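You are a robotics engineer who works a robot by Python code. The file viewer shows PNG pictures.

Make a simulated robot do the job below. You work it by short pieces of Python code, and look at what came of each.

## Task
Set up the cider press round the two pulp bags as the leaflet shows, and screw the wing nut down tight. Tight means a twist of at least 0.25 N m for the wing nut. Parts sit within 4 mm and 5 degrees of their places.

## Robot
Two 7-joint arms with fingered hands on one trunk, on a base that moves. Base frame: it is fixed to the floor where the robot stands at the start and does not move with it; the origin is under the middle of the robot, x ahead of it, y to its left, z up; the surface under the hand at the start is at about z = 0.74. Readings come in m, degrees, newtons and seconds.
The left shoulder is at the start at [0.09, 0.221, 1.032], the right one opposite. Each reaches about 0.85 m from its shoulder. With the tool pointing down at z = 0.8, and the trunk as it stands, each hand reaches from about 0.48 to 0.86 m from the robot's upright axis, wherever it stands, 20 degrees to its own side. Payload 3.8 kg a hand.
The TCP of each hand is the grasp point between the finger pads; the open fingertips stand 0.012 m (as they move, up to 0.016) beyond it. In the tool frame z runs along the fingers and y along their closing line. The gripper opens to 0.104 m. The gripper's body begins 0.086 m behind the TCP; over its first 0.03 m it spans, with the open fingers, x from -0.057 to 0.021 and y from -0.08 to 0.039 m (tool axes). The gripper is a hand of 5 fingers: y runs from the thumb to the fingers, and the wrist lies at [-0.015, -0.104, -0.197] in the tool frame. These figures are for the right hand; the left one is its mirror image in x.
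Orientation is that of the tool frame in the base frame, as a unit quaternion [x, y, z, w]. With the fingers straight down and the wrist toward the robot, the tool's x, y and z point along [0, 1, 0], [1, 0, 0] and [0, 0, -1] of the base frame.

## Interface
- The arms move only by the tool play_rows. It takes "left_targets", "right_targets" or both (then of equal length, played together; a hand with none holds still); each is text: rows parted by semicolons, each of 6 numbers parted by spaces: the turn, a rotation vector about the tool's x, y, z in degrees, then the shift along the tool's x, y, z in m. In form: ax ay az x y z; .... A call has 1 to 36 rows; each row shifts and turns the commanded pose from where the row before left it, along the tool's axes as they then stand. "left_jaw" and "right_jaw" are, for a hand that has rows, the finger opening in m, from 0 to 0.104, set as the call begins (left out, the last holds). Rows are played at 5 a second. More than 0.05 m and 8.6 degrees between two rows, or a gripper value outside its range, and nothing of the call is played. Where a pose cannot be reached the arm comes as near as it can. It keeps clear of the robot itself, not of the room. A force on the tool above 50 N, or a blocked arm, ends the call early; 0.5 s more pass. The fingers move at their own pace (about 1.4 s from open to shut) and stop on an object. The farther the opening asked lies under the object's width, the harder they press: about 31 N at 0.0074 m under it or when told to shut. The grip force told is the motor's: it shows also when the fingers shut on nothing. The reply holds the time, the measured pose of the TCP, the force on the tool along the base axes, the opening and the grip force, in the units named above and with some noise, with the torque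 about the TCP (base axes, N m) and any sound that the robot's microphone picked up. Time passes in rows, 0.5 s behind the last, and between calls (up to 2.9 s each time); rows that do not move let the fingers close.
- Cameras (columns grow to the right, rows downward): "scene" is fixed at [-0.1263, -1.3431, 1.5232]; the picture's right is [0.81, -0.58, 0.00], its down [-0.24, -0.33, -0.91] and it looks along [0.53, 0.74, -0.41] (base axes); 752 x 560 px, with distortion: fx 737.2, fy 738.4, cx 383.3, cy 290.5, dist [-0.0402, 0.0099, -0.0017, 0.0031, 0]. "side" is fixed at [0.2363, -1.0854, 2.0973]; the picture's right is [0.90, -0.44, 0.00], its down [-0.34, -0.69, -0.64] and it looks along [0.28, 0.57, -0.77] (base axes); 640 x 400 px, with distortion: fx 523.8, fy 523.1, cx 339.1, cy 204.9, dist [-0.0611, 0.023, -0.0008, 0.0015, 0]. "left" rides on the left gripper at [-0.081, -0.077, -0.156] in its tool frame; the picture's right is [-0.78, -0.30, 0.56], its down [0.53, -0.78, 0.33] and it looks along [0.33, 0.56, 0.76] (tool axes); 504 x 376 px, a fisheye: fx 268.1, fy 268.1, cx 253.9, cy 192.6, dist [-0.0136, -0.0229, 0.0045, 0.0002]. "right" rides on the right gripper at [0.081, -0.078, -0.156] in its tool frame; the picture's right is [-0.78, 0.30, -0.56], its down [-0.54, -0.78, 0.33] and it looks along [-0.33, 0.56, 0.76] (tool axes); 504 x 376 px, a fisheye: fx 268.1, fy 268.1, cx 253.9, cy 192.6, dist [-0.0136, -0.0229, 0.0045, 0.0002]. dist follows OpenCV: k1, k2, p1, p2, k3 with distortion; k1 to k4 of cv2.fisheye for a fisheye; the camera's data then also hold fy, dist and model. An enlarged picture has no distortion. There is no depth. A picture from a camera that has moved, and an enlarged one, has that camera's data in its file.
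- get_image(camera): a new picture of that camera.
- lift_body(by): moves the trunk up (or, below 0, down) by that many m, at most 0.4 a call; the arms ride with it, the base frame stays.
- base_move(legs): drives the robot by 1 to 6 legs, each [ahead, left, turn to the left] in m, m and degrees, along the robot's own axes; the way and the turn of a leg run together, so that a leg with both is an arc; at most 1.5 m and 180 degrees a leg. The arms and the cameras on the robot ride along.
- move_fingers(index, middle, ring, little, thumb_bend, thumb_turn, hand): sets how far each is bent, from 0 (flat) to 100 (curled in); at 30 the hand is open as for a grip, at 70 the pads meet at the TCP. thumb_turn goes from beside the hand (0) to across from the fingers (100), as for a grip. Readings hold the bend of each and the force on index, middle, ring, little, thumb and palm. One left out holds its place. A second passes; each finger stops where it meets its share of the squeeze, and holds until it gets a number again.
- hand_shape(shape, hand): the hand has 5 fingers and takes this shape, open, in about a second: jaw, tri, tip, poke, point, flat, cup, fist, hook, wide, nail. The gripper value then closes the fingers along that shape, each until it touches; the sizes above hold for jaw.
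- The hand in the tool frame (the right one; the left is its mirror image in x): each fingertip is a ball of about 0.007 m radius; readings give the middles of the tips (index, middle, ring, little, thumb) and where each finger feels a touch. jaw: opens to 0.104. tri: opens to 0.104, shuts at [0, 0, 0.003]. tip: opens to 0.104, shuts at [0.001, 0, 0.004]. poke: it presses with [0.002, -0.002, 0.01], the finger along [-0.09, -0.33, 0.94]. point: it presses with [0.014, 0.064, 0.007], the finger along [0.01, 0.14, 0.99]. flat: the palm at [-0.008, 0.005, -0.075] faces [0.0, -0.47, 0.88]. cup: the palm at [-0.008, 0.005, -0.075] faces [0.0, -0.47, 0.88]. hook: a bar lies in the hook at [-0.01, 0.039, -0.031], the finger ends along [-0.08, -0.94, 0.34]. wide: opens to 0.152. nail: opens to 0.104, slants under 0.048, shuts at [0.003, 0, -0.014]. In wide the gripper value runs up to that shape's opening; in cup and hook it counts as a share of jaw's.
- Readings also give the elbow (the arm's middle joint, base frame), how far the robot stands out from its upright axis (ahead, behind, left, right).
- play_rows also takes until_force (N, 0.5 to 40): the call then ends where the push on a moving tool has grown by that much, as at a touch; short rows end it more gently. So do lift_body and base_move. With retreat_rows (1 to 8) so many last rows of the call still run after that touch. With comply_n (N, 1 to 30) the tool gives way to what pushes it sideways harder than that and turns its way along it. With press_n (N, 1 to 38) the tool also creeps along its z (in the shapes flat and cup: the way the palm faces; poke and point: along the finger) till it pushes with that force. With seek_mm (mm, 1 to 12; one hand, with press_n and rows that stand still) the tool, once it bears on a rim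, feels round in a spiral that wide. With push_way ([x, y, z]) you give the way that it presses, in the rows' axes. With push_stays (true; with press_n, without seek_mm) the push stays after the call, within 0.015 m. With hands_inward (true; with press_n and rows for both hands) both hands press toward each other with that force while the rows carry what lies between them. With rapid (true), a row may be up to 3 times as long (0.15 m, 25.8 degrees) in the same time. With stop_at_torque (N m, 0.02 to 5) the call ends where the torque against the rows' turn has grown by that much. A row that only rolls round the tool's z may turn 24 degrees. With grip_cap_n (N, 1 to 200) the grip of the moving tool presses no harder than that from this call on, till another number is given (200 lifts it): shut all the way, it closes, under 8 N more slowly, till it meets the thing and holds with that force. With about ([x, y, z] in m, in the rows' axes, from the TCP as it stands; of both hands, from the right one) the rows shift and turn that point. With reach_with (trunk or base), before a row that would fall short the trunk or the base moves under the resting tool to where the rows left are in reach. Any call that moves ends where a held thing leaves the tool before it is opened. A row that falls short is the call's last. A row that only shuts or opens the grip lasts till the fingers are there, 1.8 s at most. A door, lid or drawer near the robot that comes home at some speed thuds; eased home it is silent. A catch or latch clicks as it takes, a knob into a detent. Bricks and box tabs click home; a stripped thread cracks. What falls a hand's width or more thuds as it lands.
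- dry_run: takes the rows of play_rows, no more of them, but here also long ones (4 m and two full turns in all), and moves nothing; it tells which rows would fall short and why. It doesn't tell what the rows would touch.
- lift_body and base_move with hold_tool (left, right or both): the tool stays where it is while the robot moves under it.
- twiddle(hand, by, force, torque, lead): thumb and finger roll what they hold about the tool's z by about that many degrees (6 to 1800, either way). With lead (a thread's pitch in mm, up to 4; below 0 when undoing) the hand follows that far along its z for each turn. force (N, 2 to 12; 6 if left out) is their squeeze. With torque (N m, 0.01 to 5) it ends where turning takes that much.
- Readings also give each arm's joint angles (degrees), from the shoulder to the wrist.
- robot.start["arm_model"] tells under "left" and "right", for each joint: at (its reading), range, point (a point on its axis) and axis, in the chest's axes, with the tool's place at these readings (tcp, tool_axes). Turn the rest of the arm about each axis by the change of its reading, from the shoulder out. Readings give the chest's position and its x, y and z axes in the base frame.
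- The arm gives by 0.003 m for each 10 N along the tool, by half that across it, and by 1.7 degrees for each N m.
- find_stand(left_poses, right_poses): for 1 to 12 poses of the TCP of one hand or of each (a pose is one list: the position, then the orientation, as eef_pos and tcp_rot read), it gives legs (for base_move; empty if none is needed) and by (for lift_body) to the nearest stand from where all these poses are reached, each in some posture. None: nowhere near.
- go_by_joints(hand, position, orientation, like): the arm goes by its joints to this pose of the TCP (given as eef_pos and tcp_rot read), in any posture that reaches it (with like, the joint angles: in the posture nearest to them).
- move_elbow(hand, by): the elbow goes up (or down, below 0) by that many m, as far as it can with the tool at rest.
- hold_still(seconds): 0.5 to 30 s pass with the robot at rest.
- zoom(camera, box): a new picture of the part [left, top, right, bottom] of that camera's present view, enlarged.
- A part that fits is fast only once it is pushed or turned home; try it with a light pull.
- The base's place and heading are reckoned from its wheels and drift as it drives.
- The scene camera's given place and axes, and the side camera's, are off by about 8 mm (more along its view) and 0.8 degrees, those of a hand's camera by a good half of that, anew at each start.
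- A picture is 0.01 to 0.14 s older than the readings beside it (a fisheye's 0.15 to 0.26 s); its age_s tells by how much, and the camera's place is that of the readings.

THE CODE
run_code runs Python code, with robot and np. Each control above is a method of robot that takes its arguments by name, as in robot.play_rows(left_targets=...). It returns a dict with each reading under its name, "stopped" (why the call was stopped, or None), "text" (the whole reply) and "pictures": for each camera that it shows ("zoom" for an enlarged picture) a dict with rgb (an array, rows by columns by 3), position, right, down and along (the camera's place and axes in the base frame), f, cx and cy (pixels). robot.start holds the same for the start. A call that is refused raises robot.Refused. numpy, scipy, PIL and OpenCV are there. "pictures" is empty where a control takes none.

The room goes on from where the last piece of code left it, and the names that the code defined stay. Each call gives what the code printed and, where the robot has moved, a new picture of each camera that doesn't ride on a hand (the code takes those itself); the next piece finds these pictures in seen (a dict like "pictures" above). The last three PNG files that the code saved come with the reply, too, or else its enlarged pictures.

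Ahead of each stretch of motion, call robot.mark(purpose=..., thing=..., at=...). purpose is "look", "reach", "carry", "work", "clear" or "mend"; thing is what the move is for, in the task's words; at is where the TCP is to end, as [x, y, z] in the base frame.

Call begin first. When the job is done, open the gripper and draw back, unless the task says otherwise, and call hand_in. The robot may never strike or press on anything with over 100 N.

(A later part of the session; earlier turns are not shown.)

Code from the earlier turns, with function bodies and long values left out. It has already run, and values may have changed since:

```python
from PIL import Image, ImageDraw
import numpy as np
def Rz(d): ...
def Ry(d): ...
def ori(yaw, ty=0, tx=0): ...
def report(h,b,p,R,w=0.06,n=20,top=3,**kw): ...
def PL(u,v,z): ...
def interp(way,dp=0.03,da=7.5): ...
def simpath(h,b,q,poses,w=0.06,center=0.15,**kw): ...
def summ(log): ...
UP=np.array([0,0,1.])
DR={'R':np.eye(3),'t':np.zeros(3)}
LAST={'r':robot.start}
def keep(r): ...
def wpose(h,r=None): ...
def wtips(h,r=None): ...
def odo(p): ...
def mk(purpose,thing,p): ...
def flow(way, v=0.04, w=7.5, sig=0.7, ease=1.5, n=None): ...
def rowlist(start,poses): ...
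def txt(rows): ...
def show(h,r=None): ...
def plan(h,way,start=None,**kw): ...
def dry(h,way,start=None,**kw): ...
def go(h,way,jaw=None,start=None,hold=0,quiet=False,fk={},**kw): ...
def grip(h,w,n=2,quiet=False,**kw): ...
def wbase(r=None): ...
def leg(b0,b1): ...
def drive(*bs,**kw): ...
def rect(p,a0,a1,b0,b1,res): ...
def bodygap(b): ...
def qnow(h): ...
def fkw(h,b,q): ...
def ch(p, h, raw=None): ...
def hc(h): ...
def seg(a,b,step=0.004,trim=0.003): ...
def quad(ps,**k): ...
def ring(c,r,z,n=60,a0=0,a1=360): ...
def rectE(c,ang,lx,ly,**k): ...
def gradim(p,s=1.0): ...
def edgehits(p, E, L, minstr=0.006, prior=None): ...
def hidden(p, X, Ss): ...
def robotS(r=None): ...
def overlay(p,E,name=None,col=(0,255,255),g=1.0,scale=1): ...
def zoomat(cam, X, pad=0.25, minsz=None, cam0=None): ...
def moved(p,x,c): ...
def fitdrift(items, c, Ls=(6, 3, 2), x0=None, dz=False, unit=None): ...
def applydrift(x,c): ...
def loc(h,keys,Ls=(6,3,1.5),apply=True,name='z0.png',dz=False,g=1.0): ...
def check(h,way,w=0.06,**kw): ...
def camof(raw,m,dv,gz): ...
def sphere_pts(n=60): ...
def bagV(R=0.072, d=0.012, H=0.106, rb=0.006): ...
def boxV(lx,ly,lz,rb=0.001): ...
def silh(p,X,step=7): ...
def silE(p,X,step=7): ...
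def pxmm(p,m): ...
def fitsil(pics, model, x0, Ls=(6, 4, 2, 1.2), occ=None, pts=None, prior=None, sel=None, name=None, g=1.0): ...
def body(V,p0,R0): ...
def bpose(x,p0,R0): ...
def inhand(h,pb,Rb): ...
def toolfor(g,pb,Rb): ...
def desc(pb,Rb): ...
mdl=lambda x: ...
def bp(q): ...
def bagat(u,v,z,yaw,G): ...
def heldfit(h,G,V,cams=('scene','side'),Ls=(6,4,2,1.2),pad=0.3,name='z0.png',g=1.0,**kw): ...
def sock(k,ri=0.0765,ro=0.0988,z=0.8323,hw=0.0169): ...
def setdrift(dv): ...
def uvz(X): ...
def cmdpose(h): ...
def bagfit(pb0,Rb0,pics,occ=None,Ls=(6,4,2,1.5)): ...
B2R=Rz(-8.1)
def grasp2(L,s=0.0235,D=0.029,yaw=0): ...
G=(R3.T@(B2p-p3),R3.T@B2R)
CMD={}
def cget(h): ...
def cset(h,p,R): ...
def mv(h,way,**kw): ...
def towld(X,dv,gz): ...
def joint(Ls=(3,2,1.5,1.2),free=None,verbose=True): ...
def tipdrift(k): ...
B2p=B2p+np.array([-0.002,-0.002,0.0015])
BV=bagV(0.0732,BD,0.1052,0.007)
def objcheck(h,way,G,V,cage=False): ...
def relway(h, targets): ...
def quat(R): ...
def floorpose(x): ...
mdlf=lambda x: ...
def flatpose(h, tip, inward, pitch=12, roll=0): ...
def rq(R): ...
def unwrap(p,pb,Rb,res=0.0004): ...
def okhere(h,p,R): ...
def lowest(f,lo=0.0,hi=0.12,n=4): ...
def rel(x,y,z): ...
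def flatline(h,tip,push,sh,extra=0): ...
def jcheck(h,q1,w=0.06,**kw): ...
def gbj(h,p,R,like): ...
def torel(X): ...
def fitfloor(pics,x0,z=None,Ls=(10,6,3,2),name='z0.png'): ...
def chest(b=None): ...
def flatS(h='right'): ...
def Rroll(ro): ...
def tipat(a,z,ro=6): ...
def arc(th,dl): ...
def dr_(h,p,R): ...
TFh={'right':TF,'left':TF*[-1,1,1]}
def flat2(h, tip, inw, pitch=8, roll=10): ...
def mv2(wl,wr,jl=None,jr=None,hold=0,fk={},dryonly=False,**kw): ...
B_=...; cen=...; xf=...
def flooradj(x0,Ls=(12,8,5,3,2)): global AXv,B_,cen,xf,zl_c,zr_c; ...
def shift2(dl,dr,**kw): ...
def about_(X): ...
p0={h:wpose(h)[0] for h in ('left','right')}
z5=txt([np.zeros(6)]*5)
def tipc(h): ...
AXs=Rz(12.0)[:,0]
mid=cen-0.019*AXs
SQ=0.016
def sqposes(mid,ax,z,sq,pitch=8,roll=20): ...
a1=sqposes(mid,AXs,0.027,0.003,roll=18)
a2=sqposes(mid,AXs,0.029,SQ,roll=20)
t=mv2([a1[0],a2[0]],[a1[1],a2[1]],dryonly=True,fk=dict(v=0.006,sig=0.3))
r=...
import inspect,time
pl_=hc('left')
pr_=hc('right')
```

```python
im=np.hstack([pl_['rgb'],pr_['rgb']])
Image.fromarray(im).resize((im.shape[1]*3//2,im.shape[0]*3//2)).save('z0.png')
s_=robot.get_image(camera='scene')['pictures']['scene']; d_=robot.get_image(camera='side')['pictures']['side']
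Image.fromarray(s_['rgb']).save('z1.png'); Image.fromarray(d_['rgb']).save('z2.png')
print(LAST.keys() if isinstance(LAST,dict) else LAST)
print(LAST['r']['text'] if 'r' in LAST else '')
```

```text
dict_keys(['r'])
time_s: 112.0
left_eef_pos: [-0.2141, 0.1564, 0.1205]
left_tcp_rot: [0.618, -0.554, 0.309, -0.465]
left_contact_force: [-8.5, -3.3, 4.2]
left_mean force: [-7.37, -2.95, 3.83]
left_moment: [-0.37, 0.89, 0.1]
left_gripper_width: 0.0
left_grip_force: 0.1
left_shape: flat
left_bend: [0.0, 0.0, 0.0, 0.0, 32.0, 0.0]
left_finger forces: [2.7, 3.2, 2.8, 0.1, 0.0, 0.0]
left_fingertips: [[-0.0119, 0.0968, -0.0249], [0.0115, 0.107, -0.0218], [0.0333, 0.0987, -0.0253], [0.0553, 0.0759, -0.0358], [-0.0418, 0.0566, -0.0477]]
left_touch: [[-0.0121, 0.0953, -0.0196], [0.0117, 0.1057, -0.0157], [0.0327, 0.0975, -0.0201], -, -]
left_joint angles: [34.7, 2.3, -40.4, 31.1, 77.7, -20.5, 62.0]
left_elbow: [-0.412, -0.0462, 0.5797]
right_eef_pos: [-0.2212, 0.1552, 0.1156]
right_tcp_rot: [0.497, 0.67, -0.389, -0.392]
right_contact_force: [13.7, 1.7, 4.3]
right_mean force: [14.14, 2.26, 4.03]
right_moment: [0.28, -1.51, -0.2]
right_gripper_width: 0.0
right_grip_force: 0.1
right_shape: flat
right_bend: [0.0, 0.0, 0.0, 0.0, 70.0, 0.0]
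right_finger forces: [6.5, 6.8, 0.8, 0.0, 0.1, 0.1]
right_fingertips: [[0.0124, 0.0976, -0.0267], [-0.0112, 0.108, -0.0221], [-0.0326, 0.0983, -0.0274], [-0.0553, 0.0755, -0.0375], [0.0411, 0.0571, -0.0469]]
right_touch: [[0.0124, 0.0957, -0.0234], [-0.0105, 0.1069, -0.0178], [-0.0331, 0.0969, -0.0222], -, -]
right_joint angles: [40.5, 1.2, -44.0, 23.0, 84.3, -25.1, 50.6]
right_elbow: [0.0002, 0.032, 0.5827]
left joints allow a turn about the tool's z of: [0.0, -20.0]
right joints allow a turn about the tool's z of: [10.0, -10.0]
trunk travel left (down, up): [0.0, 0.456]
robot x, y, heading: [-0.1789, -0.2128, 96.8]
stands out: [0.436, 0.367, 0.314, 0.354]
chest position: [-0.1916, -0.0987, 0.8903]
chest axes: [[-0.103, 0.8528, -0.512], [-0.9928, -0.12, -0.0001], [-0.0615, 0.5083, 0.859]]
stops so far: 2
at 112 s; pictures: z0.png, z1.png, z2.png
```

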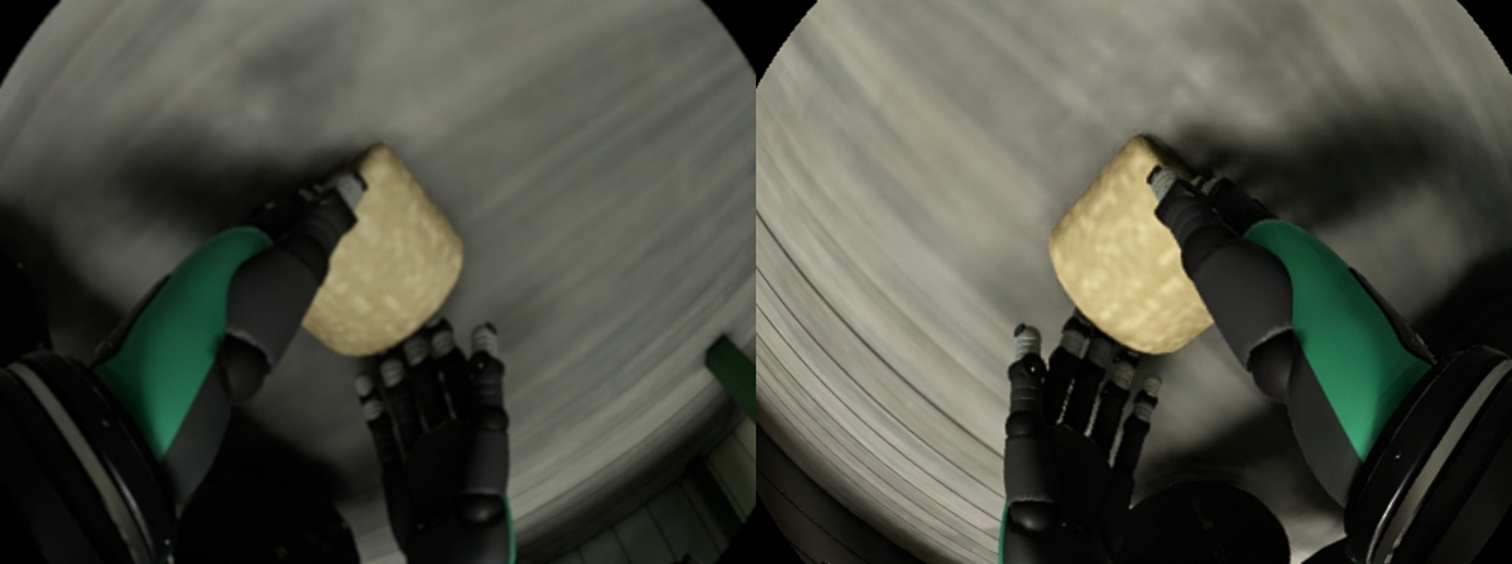

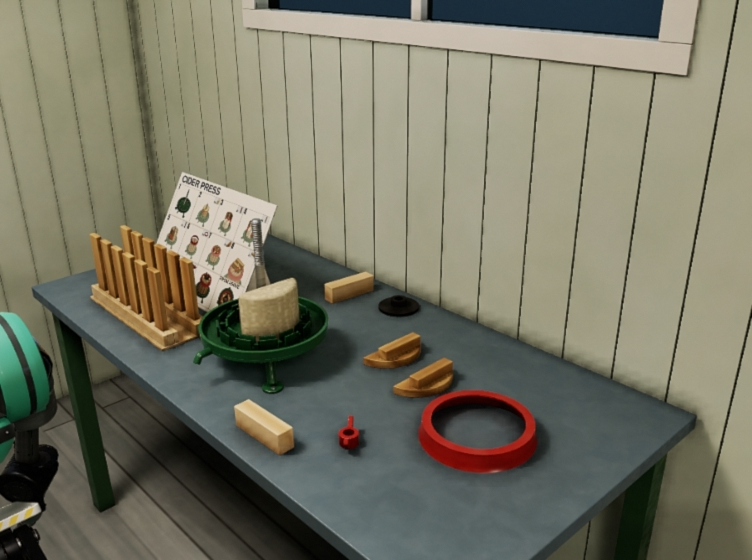

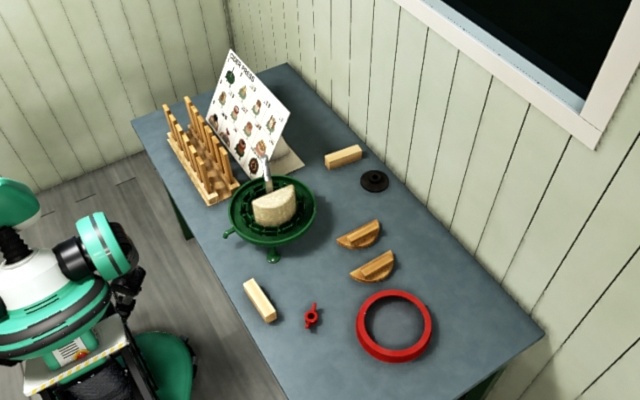

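```python
(pl0,Rl0),(pr0,Rr0)=cget('left'),cget('right')
print(AXs, mid, pl0,pr0)
fw=Rz(wbase()[2])@[1,0,0]
wl=[(pl0+0.004*AXs,Rl0),(pl0+0.004*AXs+0.03*UP+0.008*fw,Rl0)]
wr=[(pr0-0.004*AXs,Rr0),(pr0-0.004*AXs+0.03*UP+0.008*fw,Rr0)]
t=mv2(wl,wr,dryonly=True,fk=dict(v=0.008,sig=0.3))
mk('mend','pulp bag that fell to the floor',wr[-1][0])
r=mv2(wl,wr,hold=2,fk=dict(v=0.008,sig=0.3))
print(r['text'])
pl_=hc('left'); pr_=hc('right')
im=np.hstack([pl_['rgb'],pr_['rgb']])
Image.fromarray(im).resize((im.shape[1]*3//2,im.shape[0]*3//2)).save('z0.png')
```

```text
[0.9781 0.2079 0.    ] [-0.2266  0.162   0.    ] [-0.2154  0.1622  0.1227] [-0.237   0.1576  0.1227]
6 ['every row is in reach', 'left fingertips at the last pose, as now bent (base frame): [[-0.267, 0.177, 0.075], [-0.263, 0.156, 0.061], [-0.259, 0.133, 0.067], [-0.256, 0.108, 0.089], [-0.278, 0.197, 0.123]]']
left t=114.1 stop: None p [-0.2248  0.1676  0.1458] yaw 174.7 z [ 0.889  0.24  -0.391] F [-16.8, -4.5, -3.5] M [-0.31, 1.19, 0.09] w 0.0 g 0.0 [5.6, 6.3, 5.1, 0.1, 0.0, 0.1] q [29.9, 10.0, -44.1, 50.1, 55.9, -23.9, 90.3] 
   >> left_mean force: [-16.28, -4.9, -3.33]
   >> left_touch: [[-0.0121, 0.0941, -0.0206], [0.0109, 0.1053, -0.0163], [0.0332, 0.0968, -0.0207], -, -]
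   >> right_mean force: [16.24, 4.74, -3.07]
   >> right_touch: [[0.0124, 0.0946, -0.02], [-0.0115, 0.1048, -0.0159], [-0.0326, 0.0954, -0.0186], -, -]
   >> left joints allow a turn about the tool's z of: [10.0, -20.0]
   >> right joints allow a turn about the tool's z of: [30.0, -10.0]
   >> stops so far: 2
right t=114.1 stop: None p [-0.229   0.1685  0.1466] yaw 30.3 z [-0.91  -0.139 -0.391] F [16.4, 4.6, -2.7] M [0.28, -1.24, -0.09] w 0.096 g 0.0 [6.1, 8.7, 2.0, 0.1, 0.1, 0.0] q [35.8, 12.0, -51.7, 46.8, 67.3, -26.7, 79.2] 
   >> left_mean force: [-16.28, -4.9, -3.33]
   >> left_touch: [[-0.0121, 0.0941, -0.0206], [0.0109, 0.1053, -0.0163], [0.0332, 0.0968, -0.0207], -, -]
   >> right_mean force: [16.24, 4.74, -3.07]
   >> right_touch: [[0.0124, 0.0946, -0.02], [-0.0115, 0.1048, -0.0159], [-0.0326, 0.0954, -0.0186], -, -]
   >> left joints allow a turn about the tool's z of: [10.0, -20.0]
   >> right joints allow a turn about the tool's z of: [30.0, -10.0]
   >> stops so far: 2
time_s: 114.1
left_eef_pos: [-0.2189, 0.1625, 0.1475]
left_tcp_rot: [0.622, -0.556, 0.305, -0.459]
left_contact_force: [-16.8, -4.5, -3.5]
left_mean force: [-16.28, -4.9, -3.33]
left_moment: [-0.31, 1.19, 0.09]
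left_gripper_width: 0.0
left_grip_force: 0.0
left_shape: flat
left_bend: [0.0, 0.0, 0.0, 0.0, 32.0, 0.0]
left_finger forces: [5.6, 6.3, 5.1, 0.1, 0.0, 0.1]
left_fingertips: [[-0.0124, 0.0964, -0.0246], [0.0098, 0.1072, -0.02], [0.0328, 0.0977, -0.0241], [0.0553, 0.0759, -0.0358], [-0.0418, 0.0566, -0.0477]]
left_touch: [[-0.0121, 0.0941, -0.0206], [0.0109, 0.1053, -0.0163], [0.0332, 0.0968, -0.0207], -, -]
left_joint angles: [29.9, 10.0, -44.1, 50.1, 55.9, -23.9, 90.3]
left_elbow: [-0.4467, -0.0775, 0.5785]
right_eef_pos: [-0.2231, 0.1634, 0.1483]
right_tcp_rot: [0.496, 0.67, -0.389, -0.392]
right_contact_force: [16.4, 4.6, -2.7]
right_mean force: [16.24, 4.74, -3.07]
right_moment: [0.28, -1.24, -0.09]
right_gripper_width: 0.096
right_grip_force: 0.0
right_shape: flat
right_bend: [1.0, 0.0, 0.0, 0.0, 70.0, 0.0]
right_finger forces: [6.1, 8.7, 2.0, 0.1, 0.1, 0.0]
right_fingertips: [[0.0122, 0.0951, -0.0255], [-0.0109, 0.1057, -0.0197], [-0.0327, 0.098, -0.0243], [-0.0553, 0.0755, -0.0375], [0.0411, 0.0571, -0.0469]]
right_touch: [[0.0124, 0.0946, -0.02], [-0.0115, 0.1048, -0.0159], [-0.0326, 0.0954, -0.0186], -, -]
right_joint angles: [35.8, 12.0, -51.7, 46.8, 67.3, -26.7, 79.2]
right_elbow: [0.0601, 0.0098, 0.5799]
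left joints allow a turn about the tool's z of: [10.0, -20.0]
right joints allow a turn about the tool's z of: [30.0, -10.0]
trunk travel left (down, up): [0.0, 0.456]
robot x, y, heading: [-0.1789, -0.2128, 96.8]
stands out: [0.445, 0.367, 0.33, 0.354]
chest position: [-0.1916, -0.0978, 0.8901]
chest axes: [[-0.103, 0.8521, -0.5131], [-0.9928, -0.12, 0.0], [-0.0615, 0.5094, 0.8583]]
stops so far: 2
at 114 s; pictures: scene, side, z0.png
```

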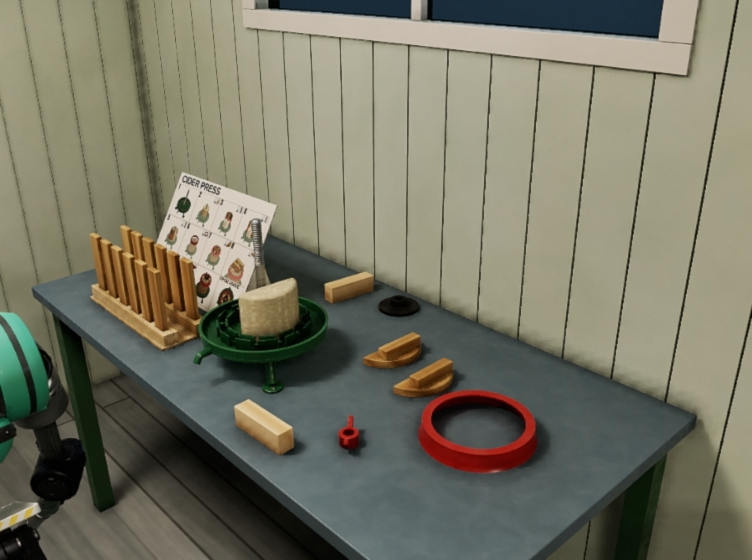

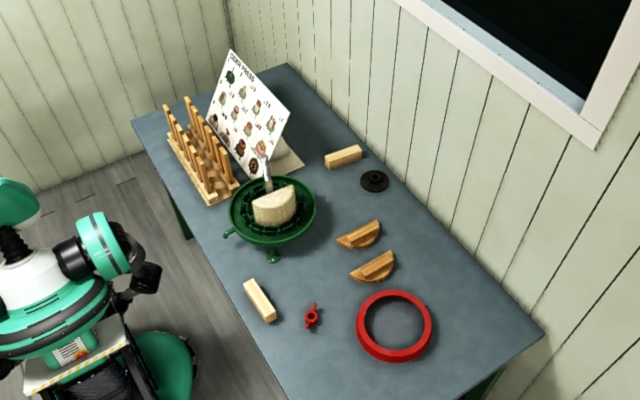

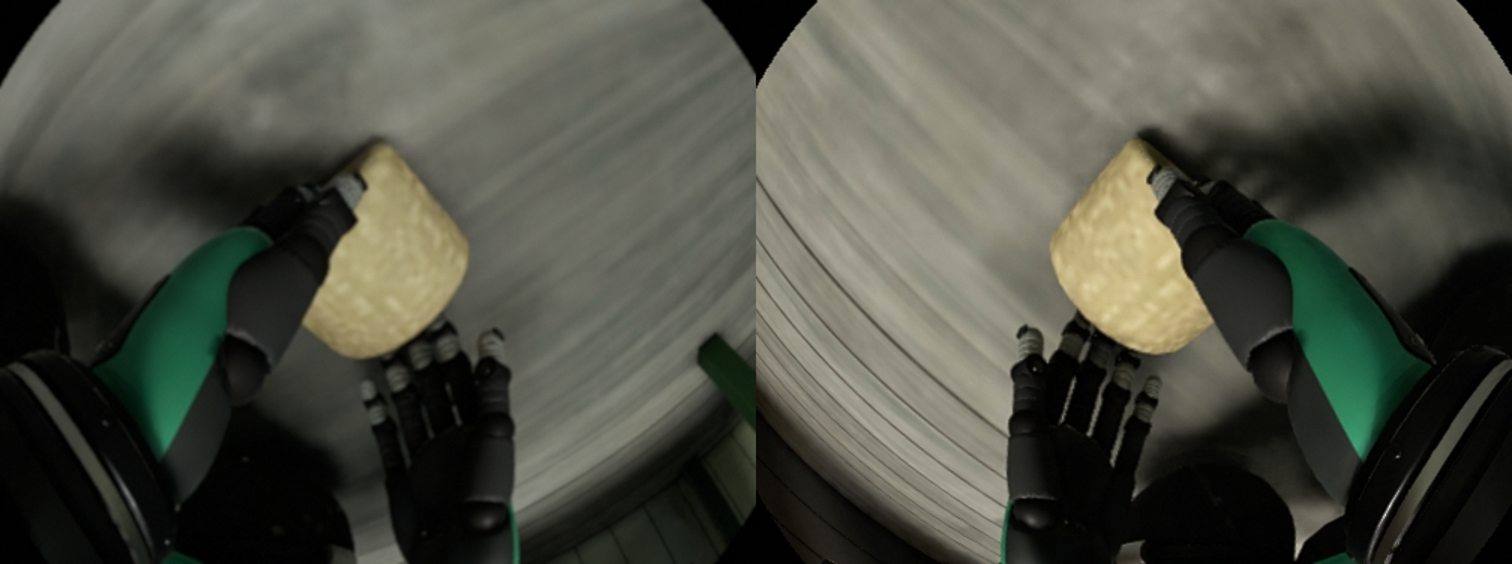

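```python
HYP=[False]
def chest_h(b):
    L=b[3]; x=np.interp(L,[0,0.125,0.305,0.456],[0.1157,0.0526,-0.011,-0.02]); z=np.interp(L,[0,0.125,0.305,0.456],[0.8885,1.0418,1.236,1.39]); pt=np.interp(L,[0,0.125,0.305,0.456],[30.9,16.4,3.6,2])
    return np.r_[b[:2],0]+Rz(b[2])@[x,0,z],Rz(b[2])@Ry(pt)
def chest(b=None):
    if HYP[0]: return chest_h(b)
    r=LAST['r']; return DR['R']@np.array(r['chest position'])+DR['t'],DR['R']@np.array(r['chest axes']).T
print(chest(),chest_h(np.r_[wbase(),0]))
# grip frame: middle of the squeeze
(pl0,Rl0),(pr0,Rr0)=cget('left'),cget('right')
tl=wtips('left'); tr=wtips('right'); print(tl,tr)
MID=(tl[:3].mean(0)+tr[:3].mean(0))/2; print(MID,torel(MID))
RB=Rz(wbase()[2]+6)  # heading of the hold
GL=(RB.T@(pl0-MID),RB.T@Rl0); GR=(RB.T@(pr0-MID),RB.T@Rr0)
def two(m,hd,pitch=0):
    R=Rz(hd)@Ry(-pitch); return (m+R@GL[0],R@GL[1]),(m+R@GR[0],R@GR[1])
def simtwo(seq):
    HYP[0]=True; Q={h:qnow(h) for h in ('left','right')}
    for (L,x,y,z,yw,pt) in seq:
        b=np.array([-2,0,0,L]); P=two(np.array([x-2,y,z]),yw,pt); o=''
        for h,ps in zip(('left','right'),P):
            lg=simpath(h,b,Q[h],[ps]*3); Q[h]=lg[-1][4]; o+=' e%.3f m%.0f %s el %s'%(lg[-1][0],lg[-1][1],np.round(np.degrees(Q[h])).astype(int),np.round(lg[-1][5]+[2,0,0],2))
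        print(np.round([L,x,y,z,yw,pt],2),o)
    HYP[0]=False
z0=MID[2]; x0_=torel(MID)[0]
seq=[(0,x0_+(0.44-x0_)*t,0,z0+0.34*t,6*(1-t),0) for t in np.linspace(0,1,6)]+[(L,0.44,0,z0+0.34+L,0,0) for L in (0.1,0.2,0.3,0.456)]+[(0.456,0.44,0,0.77,0,0)]
simtwo(seq)
```

```text
(array([-0.1962, -0.0935,  0.888 ]), array([[-0.1092, -0.9918, -0.0665],
       [ 0.852 , -0.1279,  0.5076],
       [-0.512 , -0.0013,  0.859 ]])) (array([-0.1962, -0.0923,  0.8885]), array([[-0.1084, -0.992 , -0.0649],
       [ 0.8512, -0.1263,  0.5094],
       [-0.5135,  0.    ,  0.8581]]))
[[-0.2888  0.1774  0.0693]
 [-0.2846  0.1574  0.0547]
 [-0.2797  0.1338  0.0619]
 [-0.2765  0.1083  0.0834]
 [-0.2989  0.1989  0.1184]] [[-0.1742  0.2038  0.0718]
 [-0.1708  0.1828  0.0566]
 [-0.1648  0.1608  0.0624]
 [-0.1562  0.136   0.0848]
 [-0.1744  0.2268  0.1188]]
[-0.2271  0.1693  0.0628] [ 0.3792 -0.0024  0.0628]
[0.   0.38 0.   0.06 6.   0.  ]  e0.000 m32 [ 30   9 -44  49  63 -23  83] el [0.17 0.25 0.58] e0.000 m34 [ 35  11 -50  46  72 -28  74] el [ 0.19 -0.25  0.58]
[0.   0.39 0.   0.13 4.8  0.  ]  e0.000 m41 [ 24  18 -43  75  45 -34 106] el [0.14 0.29 0.58] e0.000 m45 [ 31  22 -51  73  53 -34 101] el [ 0.17 -0.31  0.59]
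[0.  0.4 0.  0.2 3.6 0. ]  e0.000 m45 [ 21  22 -39  92  39 -45 114] el [0.12 0.32 0.59] e0.000 m50 [ 27  27 -47  91  44 -44 114] el [ 0.15 -0.34  0.6 ]
[0.   0.42 0.   0.27 2.4  0.  ]  e0.000 m39 [ 20  25 -35 105  37 -56 119] el [0.12 0.33 0.6 ] e0.000 m39 [ 25  30 -42 105  41 -54 122] el [ 0.15 -0.35  0.6 ]
[0.   0.43 0.   0.33 1.2  0.  ]  e0.000 m28 [ 21  26 -32 116  38 -67 123] el [0.13 0.33 0.6 ] e0.000 m28 [ 25  31 -38 116  40 -64 128] el [ 0.15 -0.36  0.61]
[0.   0.44 0.   0.4  0.   0.  ]  e0.000 m19 [ 25  26 -30 125  40 -79 127] el [0.15 0.33 0.6 ] e0.000 m19 [ 27  30 -34 125  40 -75 133] el [ 0.16 -0.35  0.61]
[0.1  0.44 0.   0.5  0.   0.  ]  e0.000 m32 [ 21  24 -32 112  44 -75 123] el [0.14 0.33 0.73] e0.000 m31 [ 23  28 -36 113  44 -71 129] el [ 0.14 -0.34  0.73]
[0.2  0.44 0.   0.6  0.   0.  ]  e0.000 m42 [ 20  23 -34 102  47 -72 120] el [0.13 0.32 0.85] e0.000 m41 [ 21  25 -37 103  47 -69 125] el [ 0.13 -0.33  0.85]
[0.3  0.44 0.   0.7  0.   0.  ]  e0.000 m44 [ 18  21 -35  93  50 -70 117] el [0.12 0.31 0.96] e0.000 m46 [ 19  23 -38  94  50 -67 121] el [ 0.13 -0.32  0.97]
[0.46 0.44 0.   0.86 0.   0.  ]  e0.000 m43 [ 18  20 -36  90  51 -69 116] el [0.12 0.31 1.13] e0.000 m45 [ 19  22 -38  91  51 -67 120] el [ 0.12 -0.31  1.13]
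[0.46 0.44 0.   0.77 0.   0.  ]  e0.000 m38 [ 19  15 -38  72  52 -58 104] el [0.12 0.28 1.12] e0.000 m40 [ 19  17 -40  73  52 -56 109] el [ 0.12 -0.29  1.12]
at 114 s; pictures: none, as the robot has not moved
```

```python
print(grasp2(29,s=0.021,D=0.028,yaw=-6)); print(BV.min(0),BV.max(0))
```

```text
## toolfor (g, pb, Rb) ('T',) ('g', 'pb', 'Rb', 'R') (None, 1, 0)
## inhand (h, pb, Rb) ('wpose', 'T') ('h', 'pb', 'Rb', 'p', 'R') (None,)
## bagV (R=0.072, d=0.012, H=0.106, rb=0.006) ('np', 'arccos', 'linspace', 'vstack', 'c_', 'cos', 'sin', 'full', 'SP', 'reshape') ('R', 'd', 'H', 'rb', 'h', 'a', 'z', 'core') (None, 17, -1, 3)
## body (V, p0, R0) () ('V', 'p0', 'R0') (None, <code object <lambda> at 0x7f6834d81290, file "<string>", line 45>)
## bpose (x, p0, R0) ('Rot', 'from_rotvec', 'as_matrix') ('x', 'p0', 'R0') (None, 3, 6)
## fitsil (pics, model, x0, Ls=(6, 4, 2, 1.2), occ=None, pts=None, prior=None, sel=None, name=None, g=1.0) ('np', 'array', 'float', 'silE', 'pxmm', 'mean', 'ones', 'len', 'bool', 'hidden', 'edgehits', 'max', 'append', 'least_squares', 'x', 'round', 'median', 'abs', 'overlay', 'sv', 'hstack', 'cv2', 'copyMakeBorder', 'shape') ('pics', 'model', 'x0', 'Ls', 'occ', 'pts', 'prior', 'sel', 'name', 'g', 'x', 'X', 'p', 'E', 'a', 'b', 't', 'k', 'm', 'i', 'hit', 'n', 'f', 'e', 'stat', 'ims', 'Hh') (None, 0, 3, 2, <code object f at 0x562dafd76c50, file "<string>", line 33>, 0.001, ('x_scale',), True, ('g',), <code object <genexpr> at 0x7f6834dc5ce0, file "<string>", line 43>, (False,))
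(array([ 0.8817, -0.6233,  0.8175]), array([[ 0.2131,  0.9699, -0.1181],
       [ 0.8483, -0.2436, -0.4702],
       [-0.4848,  0.    , -0.8746]]))
[ 0.015  -0.0694  0.    ] [0.0732 0.0694 0.1052]
at 114 s; pictures: none, as the robot has not moved
```

```python
print('G',G); print('tool in bag',-G[1].T@G[0],G[1].T); print(B2p,B2R)
def Gb(L=29,s=0.021,D=0.028,yaw=-6): return np.array([0.0425,s,0.105-D]),ori(yaw,-L)
def lying(com,th,z=0.739):
    # bag dome up, top end pointing away from heading th
    return floorpose([com[0],com[1],np.radians(th+180),z])
def rng_report(b,com,th,L=29):
    HYP[0]=True
    pb,Rb=lying(com,th); g=Gb(L); p,R=pb+Rb@g[0],Rb@g[1]
    print(b,th,np.round(p,3)); o=report('right',np.array(b),p,R,n=25,top=3); HYP[0]=False; return o
for b in [(-0.06,-0.29,-35,0.456),(-0.06,-0.29,-35,0.305),(-0.10,-0.36,-25,0.305),(-0.12,-0.45,-15,0.305),(-0.12,-0.45,-15,0.456)]:
    for th in (20,37): rng_report(b,(0.325,-0.56),th)
```

```text
G (array([ 0.0156, -0.0401,  0.0794]), array([[ 0.0914,  0.8698, -0.4848],
       [ 0.9945, -0.1045,  0.    ],
       [-0.0507, -0.4822, -0.8746]]))
tool in bag [0.0425 0.0205 0.077 ] [[ 0.0914  0.9945 -0.0507]
 [ 0.8698 -0.1045 -0.4822]
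 [-0.4848  0.     -0.8746]]
[ 0.8367 -0.6381  0.7405] [[ 0.99    0.1409  0.    ]
 [-0.1409  0.99    0.    ]
 [ 0.      0.      1.    ]]
(-0.06, -0.29, -35, 0.456) 20 [ 0.295 -0.549  0.766]
   none
(-0.06, -0.29, -35, 0.456) 37 [ 0.293 -0.558  0.766]
   none
(-0.06, -0.29, -35, 0.305) 20 [ 0.295 -0.549  0.766]
   m21 table 0.163 [ 19.  -1. -58.  23.  36.  90.  -2.] [-0.07 -0.52  0.96]
   m19 table 0.162 [ 16.  -4. -38.  23.  16.  89.   1.] [-0.07 -0.51  0.96]
   m18 table 0.163 [  28.    1. -101.   23.   79.   97.   -6.] [-0.05 -0.53  0.97]
(-0.06, -0.29, -35, 0.305) 37 [ 0.293 -0.558  0.766]
   none
(-0.1, -0.36, -25, 0.305) 20 [ 0.295 -0.549  0.766]
   none
(-0.1, -0.36, -25, 0.305) 37 [ 0.293 -0.558  0.766]
   m20 table 0.176 [ 18.  -2. -38.  22.  11.  89.   8.] [-0.07 -0.59  0.96]
   m20 table 0.176 [ 22.   2. -65.  22.  38.  91.   4.] [-0.06 -0.6   0.96]
   m20 table 0.176 [ 22.   2. -65.  22.  38.  91.   4.] [-0.06 -0.6   0.96]
(-0.12, -0.45, -15, 0.305) 20 [ 0.295 -0.549  0.766]
   none
(-0.12, -0.45, -15, 0.305) 37 [ 0.293 -0.558  0.766]
   m23 table 0.175 [ 20.  -0. -70.  26.  49.  92.  -9.] [-0.05 -0.67  0.96]
   m22 table 0.175 [ 18.  -1. -61.  26.  40.  91.  -7.] [-0.06 -0.66  0.95]
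   m21 table 0.176 [ 16.  -2. -52.  26.  32.  90.  -6.] [-0.06 -0.66  0.95]
(-0.12, -0.45, -15, 0.456) 20 [ 0.295 -0.549  0.766]
   none
(-0.12, -0.45, -15, 0.456) 37 [ 0.293 -0.558  0.766]
   none
at 114 s; pictures: none, as the robot has not moved
```

```python
def sqinfo():
    r=LAST['r']; print(r['time_s'],r['stopped'],'L',r['left_contact_force'],r['left_finger forces'][:3],'R',r['right_contact_force'],r['right_finger forces'][:3]); 
    tl=wtips('left'); tr=wtips('right'); m=(tl[:3].mean(0)+tr[:3].mean(0))/2; print('mid',m,torel(m),'gap',np.linalg.norm(tl[:3].mean(0)-tr[:3].mean(0)),'base',wbase(),r['trunk travel left (down, up)'],'elbows',torel(DR['R']@np.array(r['left_elbow'])+DR['t']),torel(DR['R']@np.array(r['right_elbow'])+DR['t']))
    print(r['left_joint angles'],r['right_joint angles']); return min(sum(r['left_finger forces'][:3]),sum(r['right_finger forces'][:3]))
mk('mend','pulp bag that fell to the floor',wpose('right')[0]+[-0.1,-0.05,0])
r=keep(robot.base_move(legs=[[-0.04,0.10,0]])); CMD['left']=CMD['right']=None
f=sqinfo()
if f>13:
    r=keep(robot.lift_body(by=0.02)); sqinfo(); print(r['text'][:300])
```

```text
119.2 None L [-16.7, -4.0, -2.9] [4.5, 7.3, 5.0] R [16.3, 3.7, -3.1] [4.3, 10.2, 2.2]
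mid [-0.3226  0.117   0.0619] [ 0.385  -0.003   0.0619] gap 0.11748937648088285 base [-0.2743 -0.2649 97.6558] [0.0, 0.456] elbows [0.1708 0.2519 0.5779] [ 0.1989 -0.259   0.5802]
[30.0, 10.0, -44.1, 50.0, 55.8, -23.9, 90.3] [35.9, 12.0, -51.7, 46.7, 67.3, -26.8, 79.3]
120.2 None L [-4.0, -0.8, -2.6] [0.0, 4.5, 0.6] R [5.0, 2.2, -2.3] [0.0, 5.0, 0.0]
mid [-0.3236  0.1175  0.0811] [ 0.3856 -0.0021  0.0811] gap 0.12136006440688724 base [-0.2743 -0.2649 97.6558] [-0.02, 0.436] elbows [0.1774 0.2432 0.6039] [ 0.1773 -0.2112  0.6027]
[30.5, 8.2, -44.9, 43.9, 60.5, -22.8, 85.8] [29.3, 0.3, -21.5, 40.1, 49.6, -35.1, 64.4]
time_s: 120.2
left_eef_pos: [-0.3196, 0.1098, 0.1641]
left_tcp_rot: [0.625, -0.557, 0.302, -0.455]
left_contact_force: [-4.0, -0.8, -2.6]
left_moment: [-0.09, 0.34, -0.01]
left_gripper_width: 0.0
left_grip_force: 0.1
left_shape: flat
left_bend: [0.0, 1.0, 2.0, 0.0, 32.0, 0.0]
left_finger forces: [0.
at 120 s; pictures: scene, side
```

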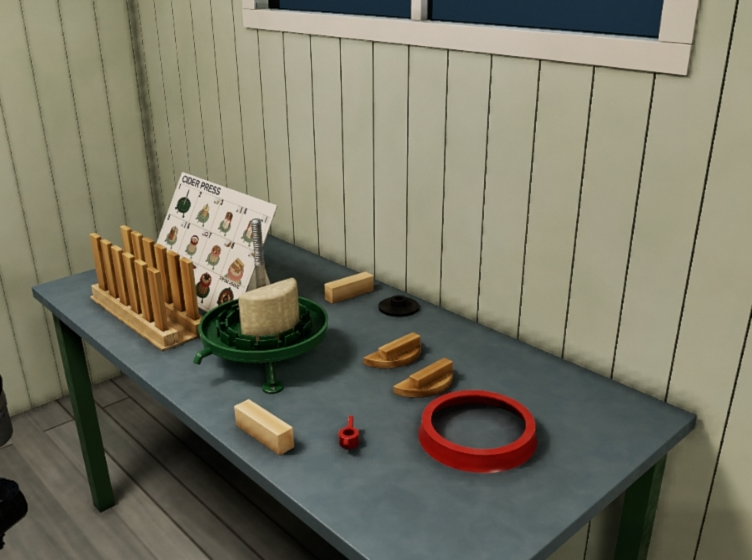

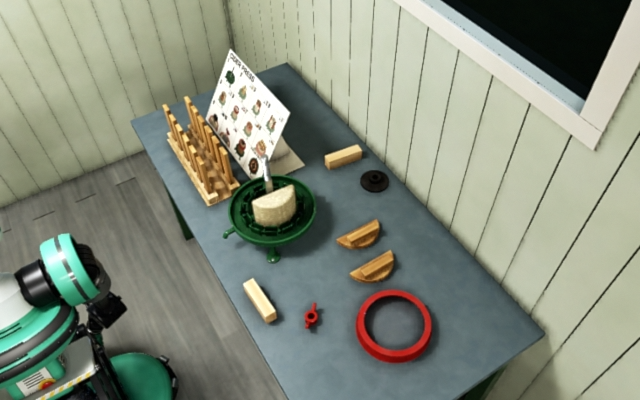

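```python
tl=wtips('left'); tr=wtips('right'); m=(tl[:3].mean(0)+tr[:3].mean(0))/2
P=two(m,wbase()[2]+6)
print(cget('left'),P[0]); print(cget('right'),P[1])
r=mv2([P[0]],[P[1]],hold=2,fk=dict(v=0.012,sig=0.3)); sqinfo()
pl_=hc('left'); pr_=hc('right')
im=np.hstack([pl_['rgb'],pr_['rgb']])
Image.fromarray(im).resize((im.shape[1]*3//2,im.shape[0]*3//2)).save('z0.png')
```

```text
(array([-0.3217,  0.1158,  0.165 ]), array([[ 0.2057, -0.4116,  0.8879],
       [-0.9695,  0.0376,  0.242 ],
       [-0.133 , -0.9106, -0.3913]])) (array([-0.309 ,  0.1191,  0.171 ]), array([[ 0.2126, -0.3681,  0.9051],
       [-0.9672,  0.0526,  0.2486],
       [-0.1392, -0.9283, -0.3448]]))
(array([-0.3269,  0.1162,  0.1666]), array([[-0.2124,  0.3589, -0.9089],
       [ 0.9671,  0.2107, -0.1428],
       [ 0.1402, -0.9093, -0.3918]])) (array([-0.3384,  0.1127,  0.171 ]), array([[-0.2126,  0.3121, -0.9259],
       [ 0.9672,  0.2022, -0.154 ],
       [ 0.1392, -0.9283, -0.3448]]))
left t=122.1 stop: None p [-0.3076  0.1178  0.1717] yaw 171.4 z [ 0.905  0.251 -0.344] F [-0.1, -0.1, 0.5] M [-0.03, -0.01, -0.02] w 0.096 g 0.1 [0.0, 0.0, 0.0, 0.1, 0.0, 0.1] q [30.6, 6.7, -43.8, 42.7, 69.2, -22.7, 76.4] 
   >> left_mean force: [-0.3, 0.3, 0.06]
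   >> right_mean force: [-0.17, -0.18, 0.05]
   >> left joints allow a turn about the tool's z of: [10.0, -20.0]
   >> right joints allow a turn about the tool's z of: [20.0, 0.0]
   >> stops so far: 2
right t=122.1 stop: None p [-0.3371  0.1121  0.1704] yaw 32.9 z [-0.925 -0.154 -0.348] F [1.7, -0.2, 0.1] M [0.0, 0.01, -0.02] w 0.0 g 0.1 [0.1, 0.0, 0.1, 0.0, 0.0, 0.0] q [30.4, 0.0, -23.4, 38.1, 56.7, -35.5, 60.0] 
   >> left_mean force: [-0.3, 0.3, 0.06]
   >> right_mean force: [-0.17, -0.18, 0.05]
   >> left joints allow a turn about the tool's z of: [10.0, -20.0]
   >> right joints allow a turn about the tool's z of: [20.0, 0.0]
   >> stops so far: 2
122.1 None L [-0.1, -0.1, 0.5] [0.0, 0.0, 0.0] R [1.7, -0.2, 0.1] [0.1, 0.0, 0.1]
mid [-0.323   0.1165  0.085 ] [ 0.3845 -0.0026  0.085 ] gap 0.08077145445720514 base [-0.2743 -0.2649 97.6558] [-0.02, 0.436] elbows [0.1773 0.236  0.6036] [ 0.1821 -0.2071  0.6045]
[30.6, 6.7, -43.8, 42.7, 69.2, -22.7, 76.4] [30.4, 0.0, -23.4, 38.1, 56.7, -35.5, 60.0]
at 122 s; pictures: scene, side, z0.png
```

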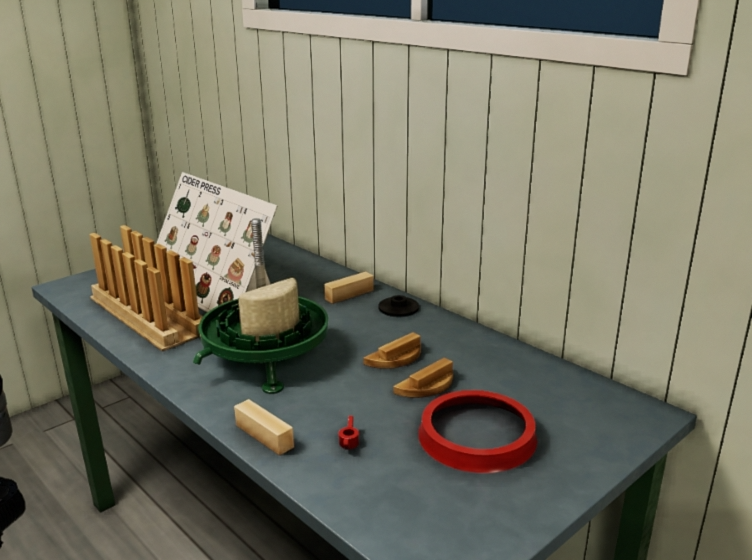

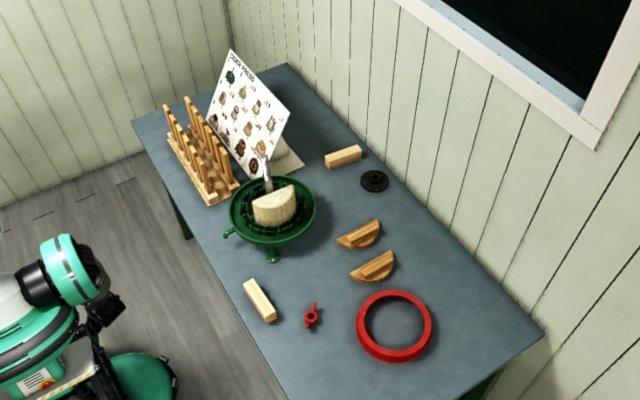

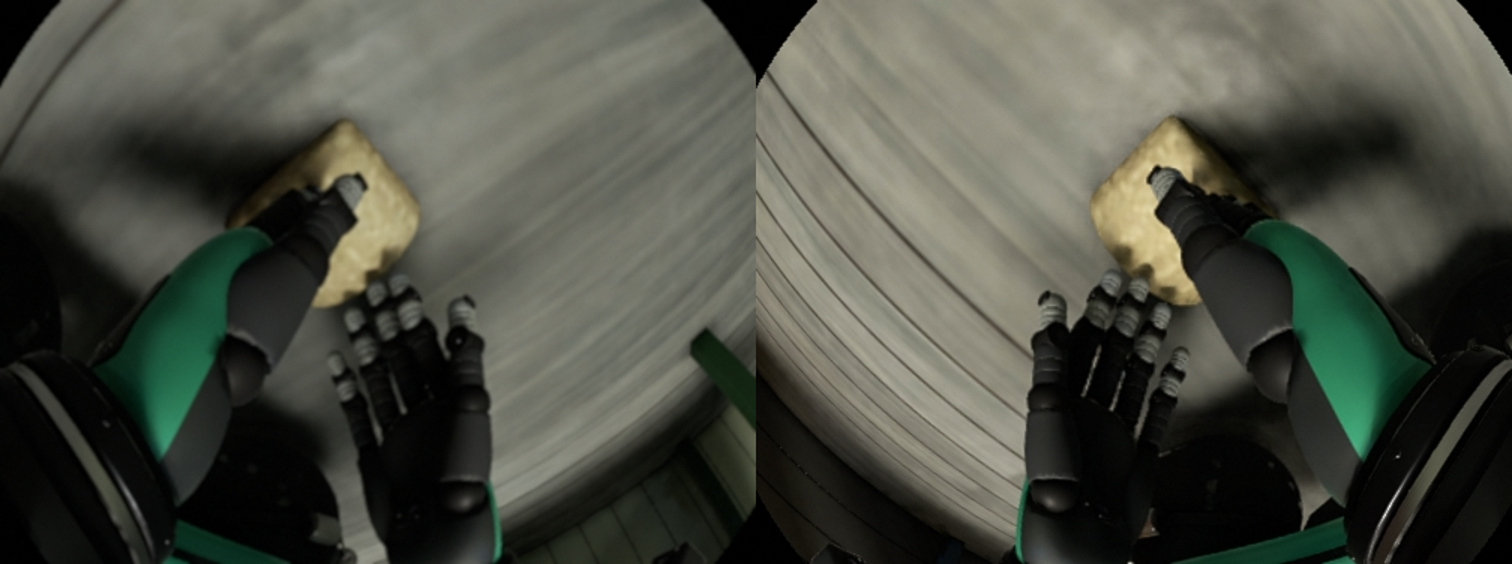

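```python
b=wbase()
flooradj(np.r_[rel(0.385,-0.003,0)[:2],np.radians(b[2]+6-90),0.001])
def simtwo(seq,ax0=0):
    HYP[0]=True; Q={h:qnow(h) for h in ('left','right')}
    for (L,x,y,z,yw,pt) in seq:
        b=np.array([-2,0,0,L]); P=two(np.array([x-2,y,z]),yw,pt); o=''
        for h,ps in zip(('left','right'),P):
            lg=simpath(h,b,Q[h],[ps]*3); Q[h]=lg[-1][4]; o+=' e%.3f m%.0f %s el %s'%(lg[-1][0],lg[-1][1],np.round(np.degrees(Q[h])).astype(int),np.round(lg[-1][5]+[2,0,0],2))
        print(np.round([L,x,y,z,yw,pt],2),o)
    HYP[0]=False
seq=[(0,0.385+0.3*min(1,t*1.3),0,0.085+0.72*t,6*(1-t),15*t) for t in np.linspace(0,1,13)]
simtwo(seq)
for pt in (0,15,30):
  for xe in (0.62,0.70):
    W=[two(rel(0.385+(xe-0.385)*min(1,t*1.3),0,0.085+0.72*t),b[2]+6*(1-t),pt*t) for t in np.linspace(0,1,7)[1:]]
    print(pt,xe); t=mv2([w[0] for w in W],[w[1] for w in W],dryonly=True,fk=dict(v=0.04))
```

```text
[-0.3264  0.112   0.1932  0.0012] 11.068420717053074 [(60, 0.61), (80, 0.35)] [0.3805 0.0014 0.    ]
[[ 0.0405  0.0254  0.0939]
 [ 0.0463  0.0061  0.0764]
 [ 0.047  -0.0176  0.083 ]
 [ 0.0523 -0.043   0.1057]
 [ 0.0523  0.0496  0.1395]] [[-0.0371  0.0245  0.0928]
 [-0.0352  0.0042  0.0786]
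 [-0.0361 -0.02    0.0855]
 [-0.0392 -0.0457  0.1057]
 [-0.0459  0.0471  0.1416]]
[0.   0.38 0.   0.08 6.   0.  ]  e0.000 m37 [ 29  14 -46  59  55 -26  95] el [0.16 0.27 0.58] e0.000 m28 [ 26   5 -27  56  50 -39  74] el [ 0.15 -0.23  0.58]
[0.   0.42 0.   0.15 5.5  1.25]  e0.000 m42 [ 26  19 -42  76  43 -35 108] el [0.15 0.3  0.58] e0.000 m33 [ 23  10 -28  73  43 -47  87] el [ 0.14 -0.26  0.58]
[0.   0.45 0.   0.2  5.   2.5 ]  e0.000 m44 [ 26  21 -39  88  39 -45 114] el [0.15 0.31 0.59] e0.000 m36 [ 23  13 -28  86  40 -54  96] el [ 0.14 -0.27  0.58]
[0.   0.48 0.   0.26 4.5  3.75]  e0.000 m45 [ 27  22 -35  98  38 -54 117] el [0.16 0.31 0.59] e0.000 m38 [ 25  15 -27  95  39 -62 102] el [ 0.15 -0.28  0.58]
[0.   0.52 0.   0.32 4.   5.  ]  e0.000 m40 [ 31  21 -33 104  38 -63 120] el [0.17 0.31 0.59] e0.000 m38 [ 29  15 -26 102  39 -69 108] el [ 0.17 -0.29  0.58]
[0.   0.55 0.   0.38 3.5  6.25]  e0.000 m36 [ 36  20 -31 108  39 -72 122] el [0.2  0.31 0.59] e0.000 m38 [ 35  16 -25 106  40 -76 112] el [ 0.2  -0.29  0.59]
[0.   0.58 0.   0.44 3.   7.5 ]  e0.000 m34 [ 44  19 -29 110  42 -79 124] el [0.24 0.3  0.6 ] e0.000 m32 [ 43  15 -25 108  42 -83 117] el [ 0.23 -0.29  0.59]
[0.   0.61 0.   0.5  2.5  8.75]  e0.000 m29 [ 53  18 -28 109  45 -86 126] el [0.28 0.3  0.62] e0.000 m27 [ 52  15 -25 108  45 -88 121] el [ 0.28 -0.28  0.61]
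[ 0.    0.64  0.    0.56  2.   10.  ]  e0.000 m25 [ 63  17 -28 105  49 -90 128] el [0.32 0.29 0.64] e0.000 m23 [ 62  14 -25 104  48 -92 124] el [ 0.32 -0.28  0.64]
[ 0.    0.68  0.    0.62  1.5  11.25]  e0.000 m21 [ 74  16 -28  99  53 -94 128] el [0.37 0.29 0.68] e0.000 m20 [ 73  14 -26  99  52 -95 127] el [ 0.36 -0.28  0.67]
[ 0.    0.68  0.    0.68  1.   12.5 ]  e0.000 m18 [ 83  16 -29  97  58 -97 131] el [0.39 0.29 0.71] e0.000 m17 [ 82  14 -27  98  56 -98 131] el [ 0.39 -0.28  0.71]
[ 0.    0.68  0.    0.74  0.5  13.75]  e0.000 m15 [  92   17  -30   96   63 -100  134] el [0.41 0.29 0.75] e0.000 m14 [  90   15  -28   96   60 -101  135] el [ 0.41 -0.28  0.75]
[ 0.    0.68  0.    0.8   0.   15.  ]  e0.000 m13 [ 101   17  -31   92   67 -102  136] el [0.43 0.29 0.8 ] e0.000 m13 [ 100   15  -29   93   64 -102  138] el [ 0.43 -0.28  0.79]
0 0.62
21 ['every row is in reach', 'left fingertips at the last pose, as now bent (base frame): [[-0.393, 0.364, 0.817], [-0.389, 0.344, 0.803], [-0.388, 0.319, 0.81], [-0.39, 0.294, 0.831], [-0.403, 0.385, 0.865]]']
0 0.7
22 ['every row is in reach', 'left fingertips at the last pose, as now bent (base frame): [[-0.403, 0.442, 0.817], [-0.399, 0.422, 0.803], [-0.398, 0.398, 0.81], [-0.4, 0.373, 0.831], [-0.413, 0.464, 0.866]]']
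15 0.62
21 ['every row is in reach', 'left fingertips at the last pose, as now bent (base frame): [[-0.392, 0.36, 0.823], [-0.389, 0.344, 0.804], [-0.388, 0.319, 0.804], [-0.389, 0.289, 0.818], [-0.401, 0.369, 0.875]]']
15 0.7
22 ['every row is in reach', 'left fingertips at the last pose, as now bent (base frame): [[-0.402, 0.439, 0.823], [-0.4, 0.424, 0.804], [-0.399, 0.398, 0.804], [-0.399, 0.369, 0.818], [-0.411, 0.448, 0.875]]']
30 0.62
21 ['every row is in reach', 'left fingertips at the last pose, as now bent (base frame): [[-0.392, 0.355, 0.827], [-0.39, 0.345, 0.805], [-0.389, 0.32, 0.799], [-0.389, 0.288, 0.804], [-0.399, 0.35, 0.88]]']
30 0.7
21 ['every row is in reach', 'left fingertips at the last pose, as now bent (base frame): [[-0.402, 0.435, 0.827], [-0.4, 0.424, 0.805], [-0.399, 0.4, 0.799], [-0.399, 0.368, 0.804], [-0.409, 0.429, 0.88]]']
at 122 s; pictures: scene, side, z0.png
```

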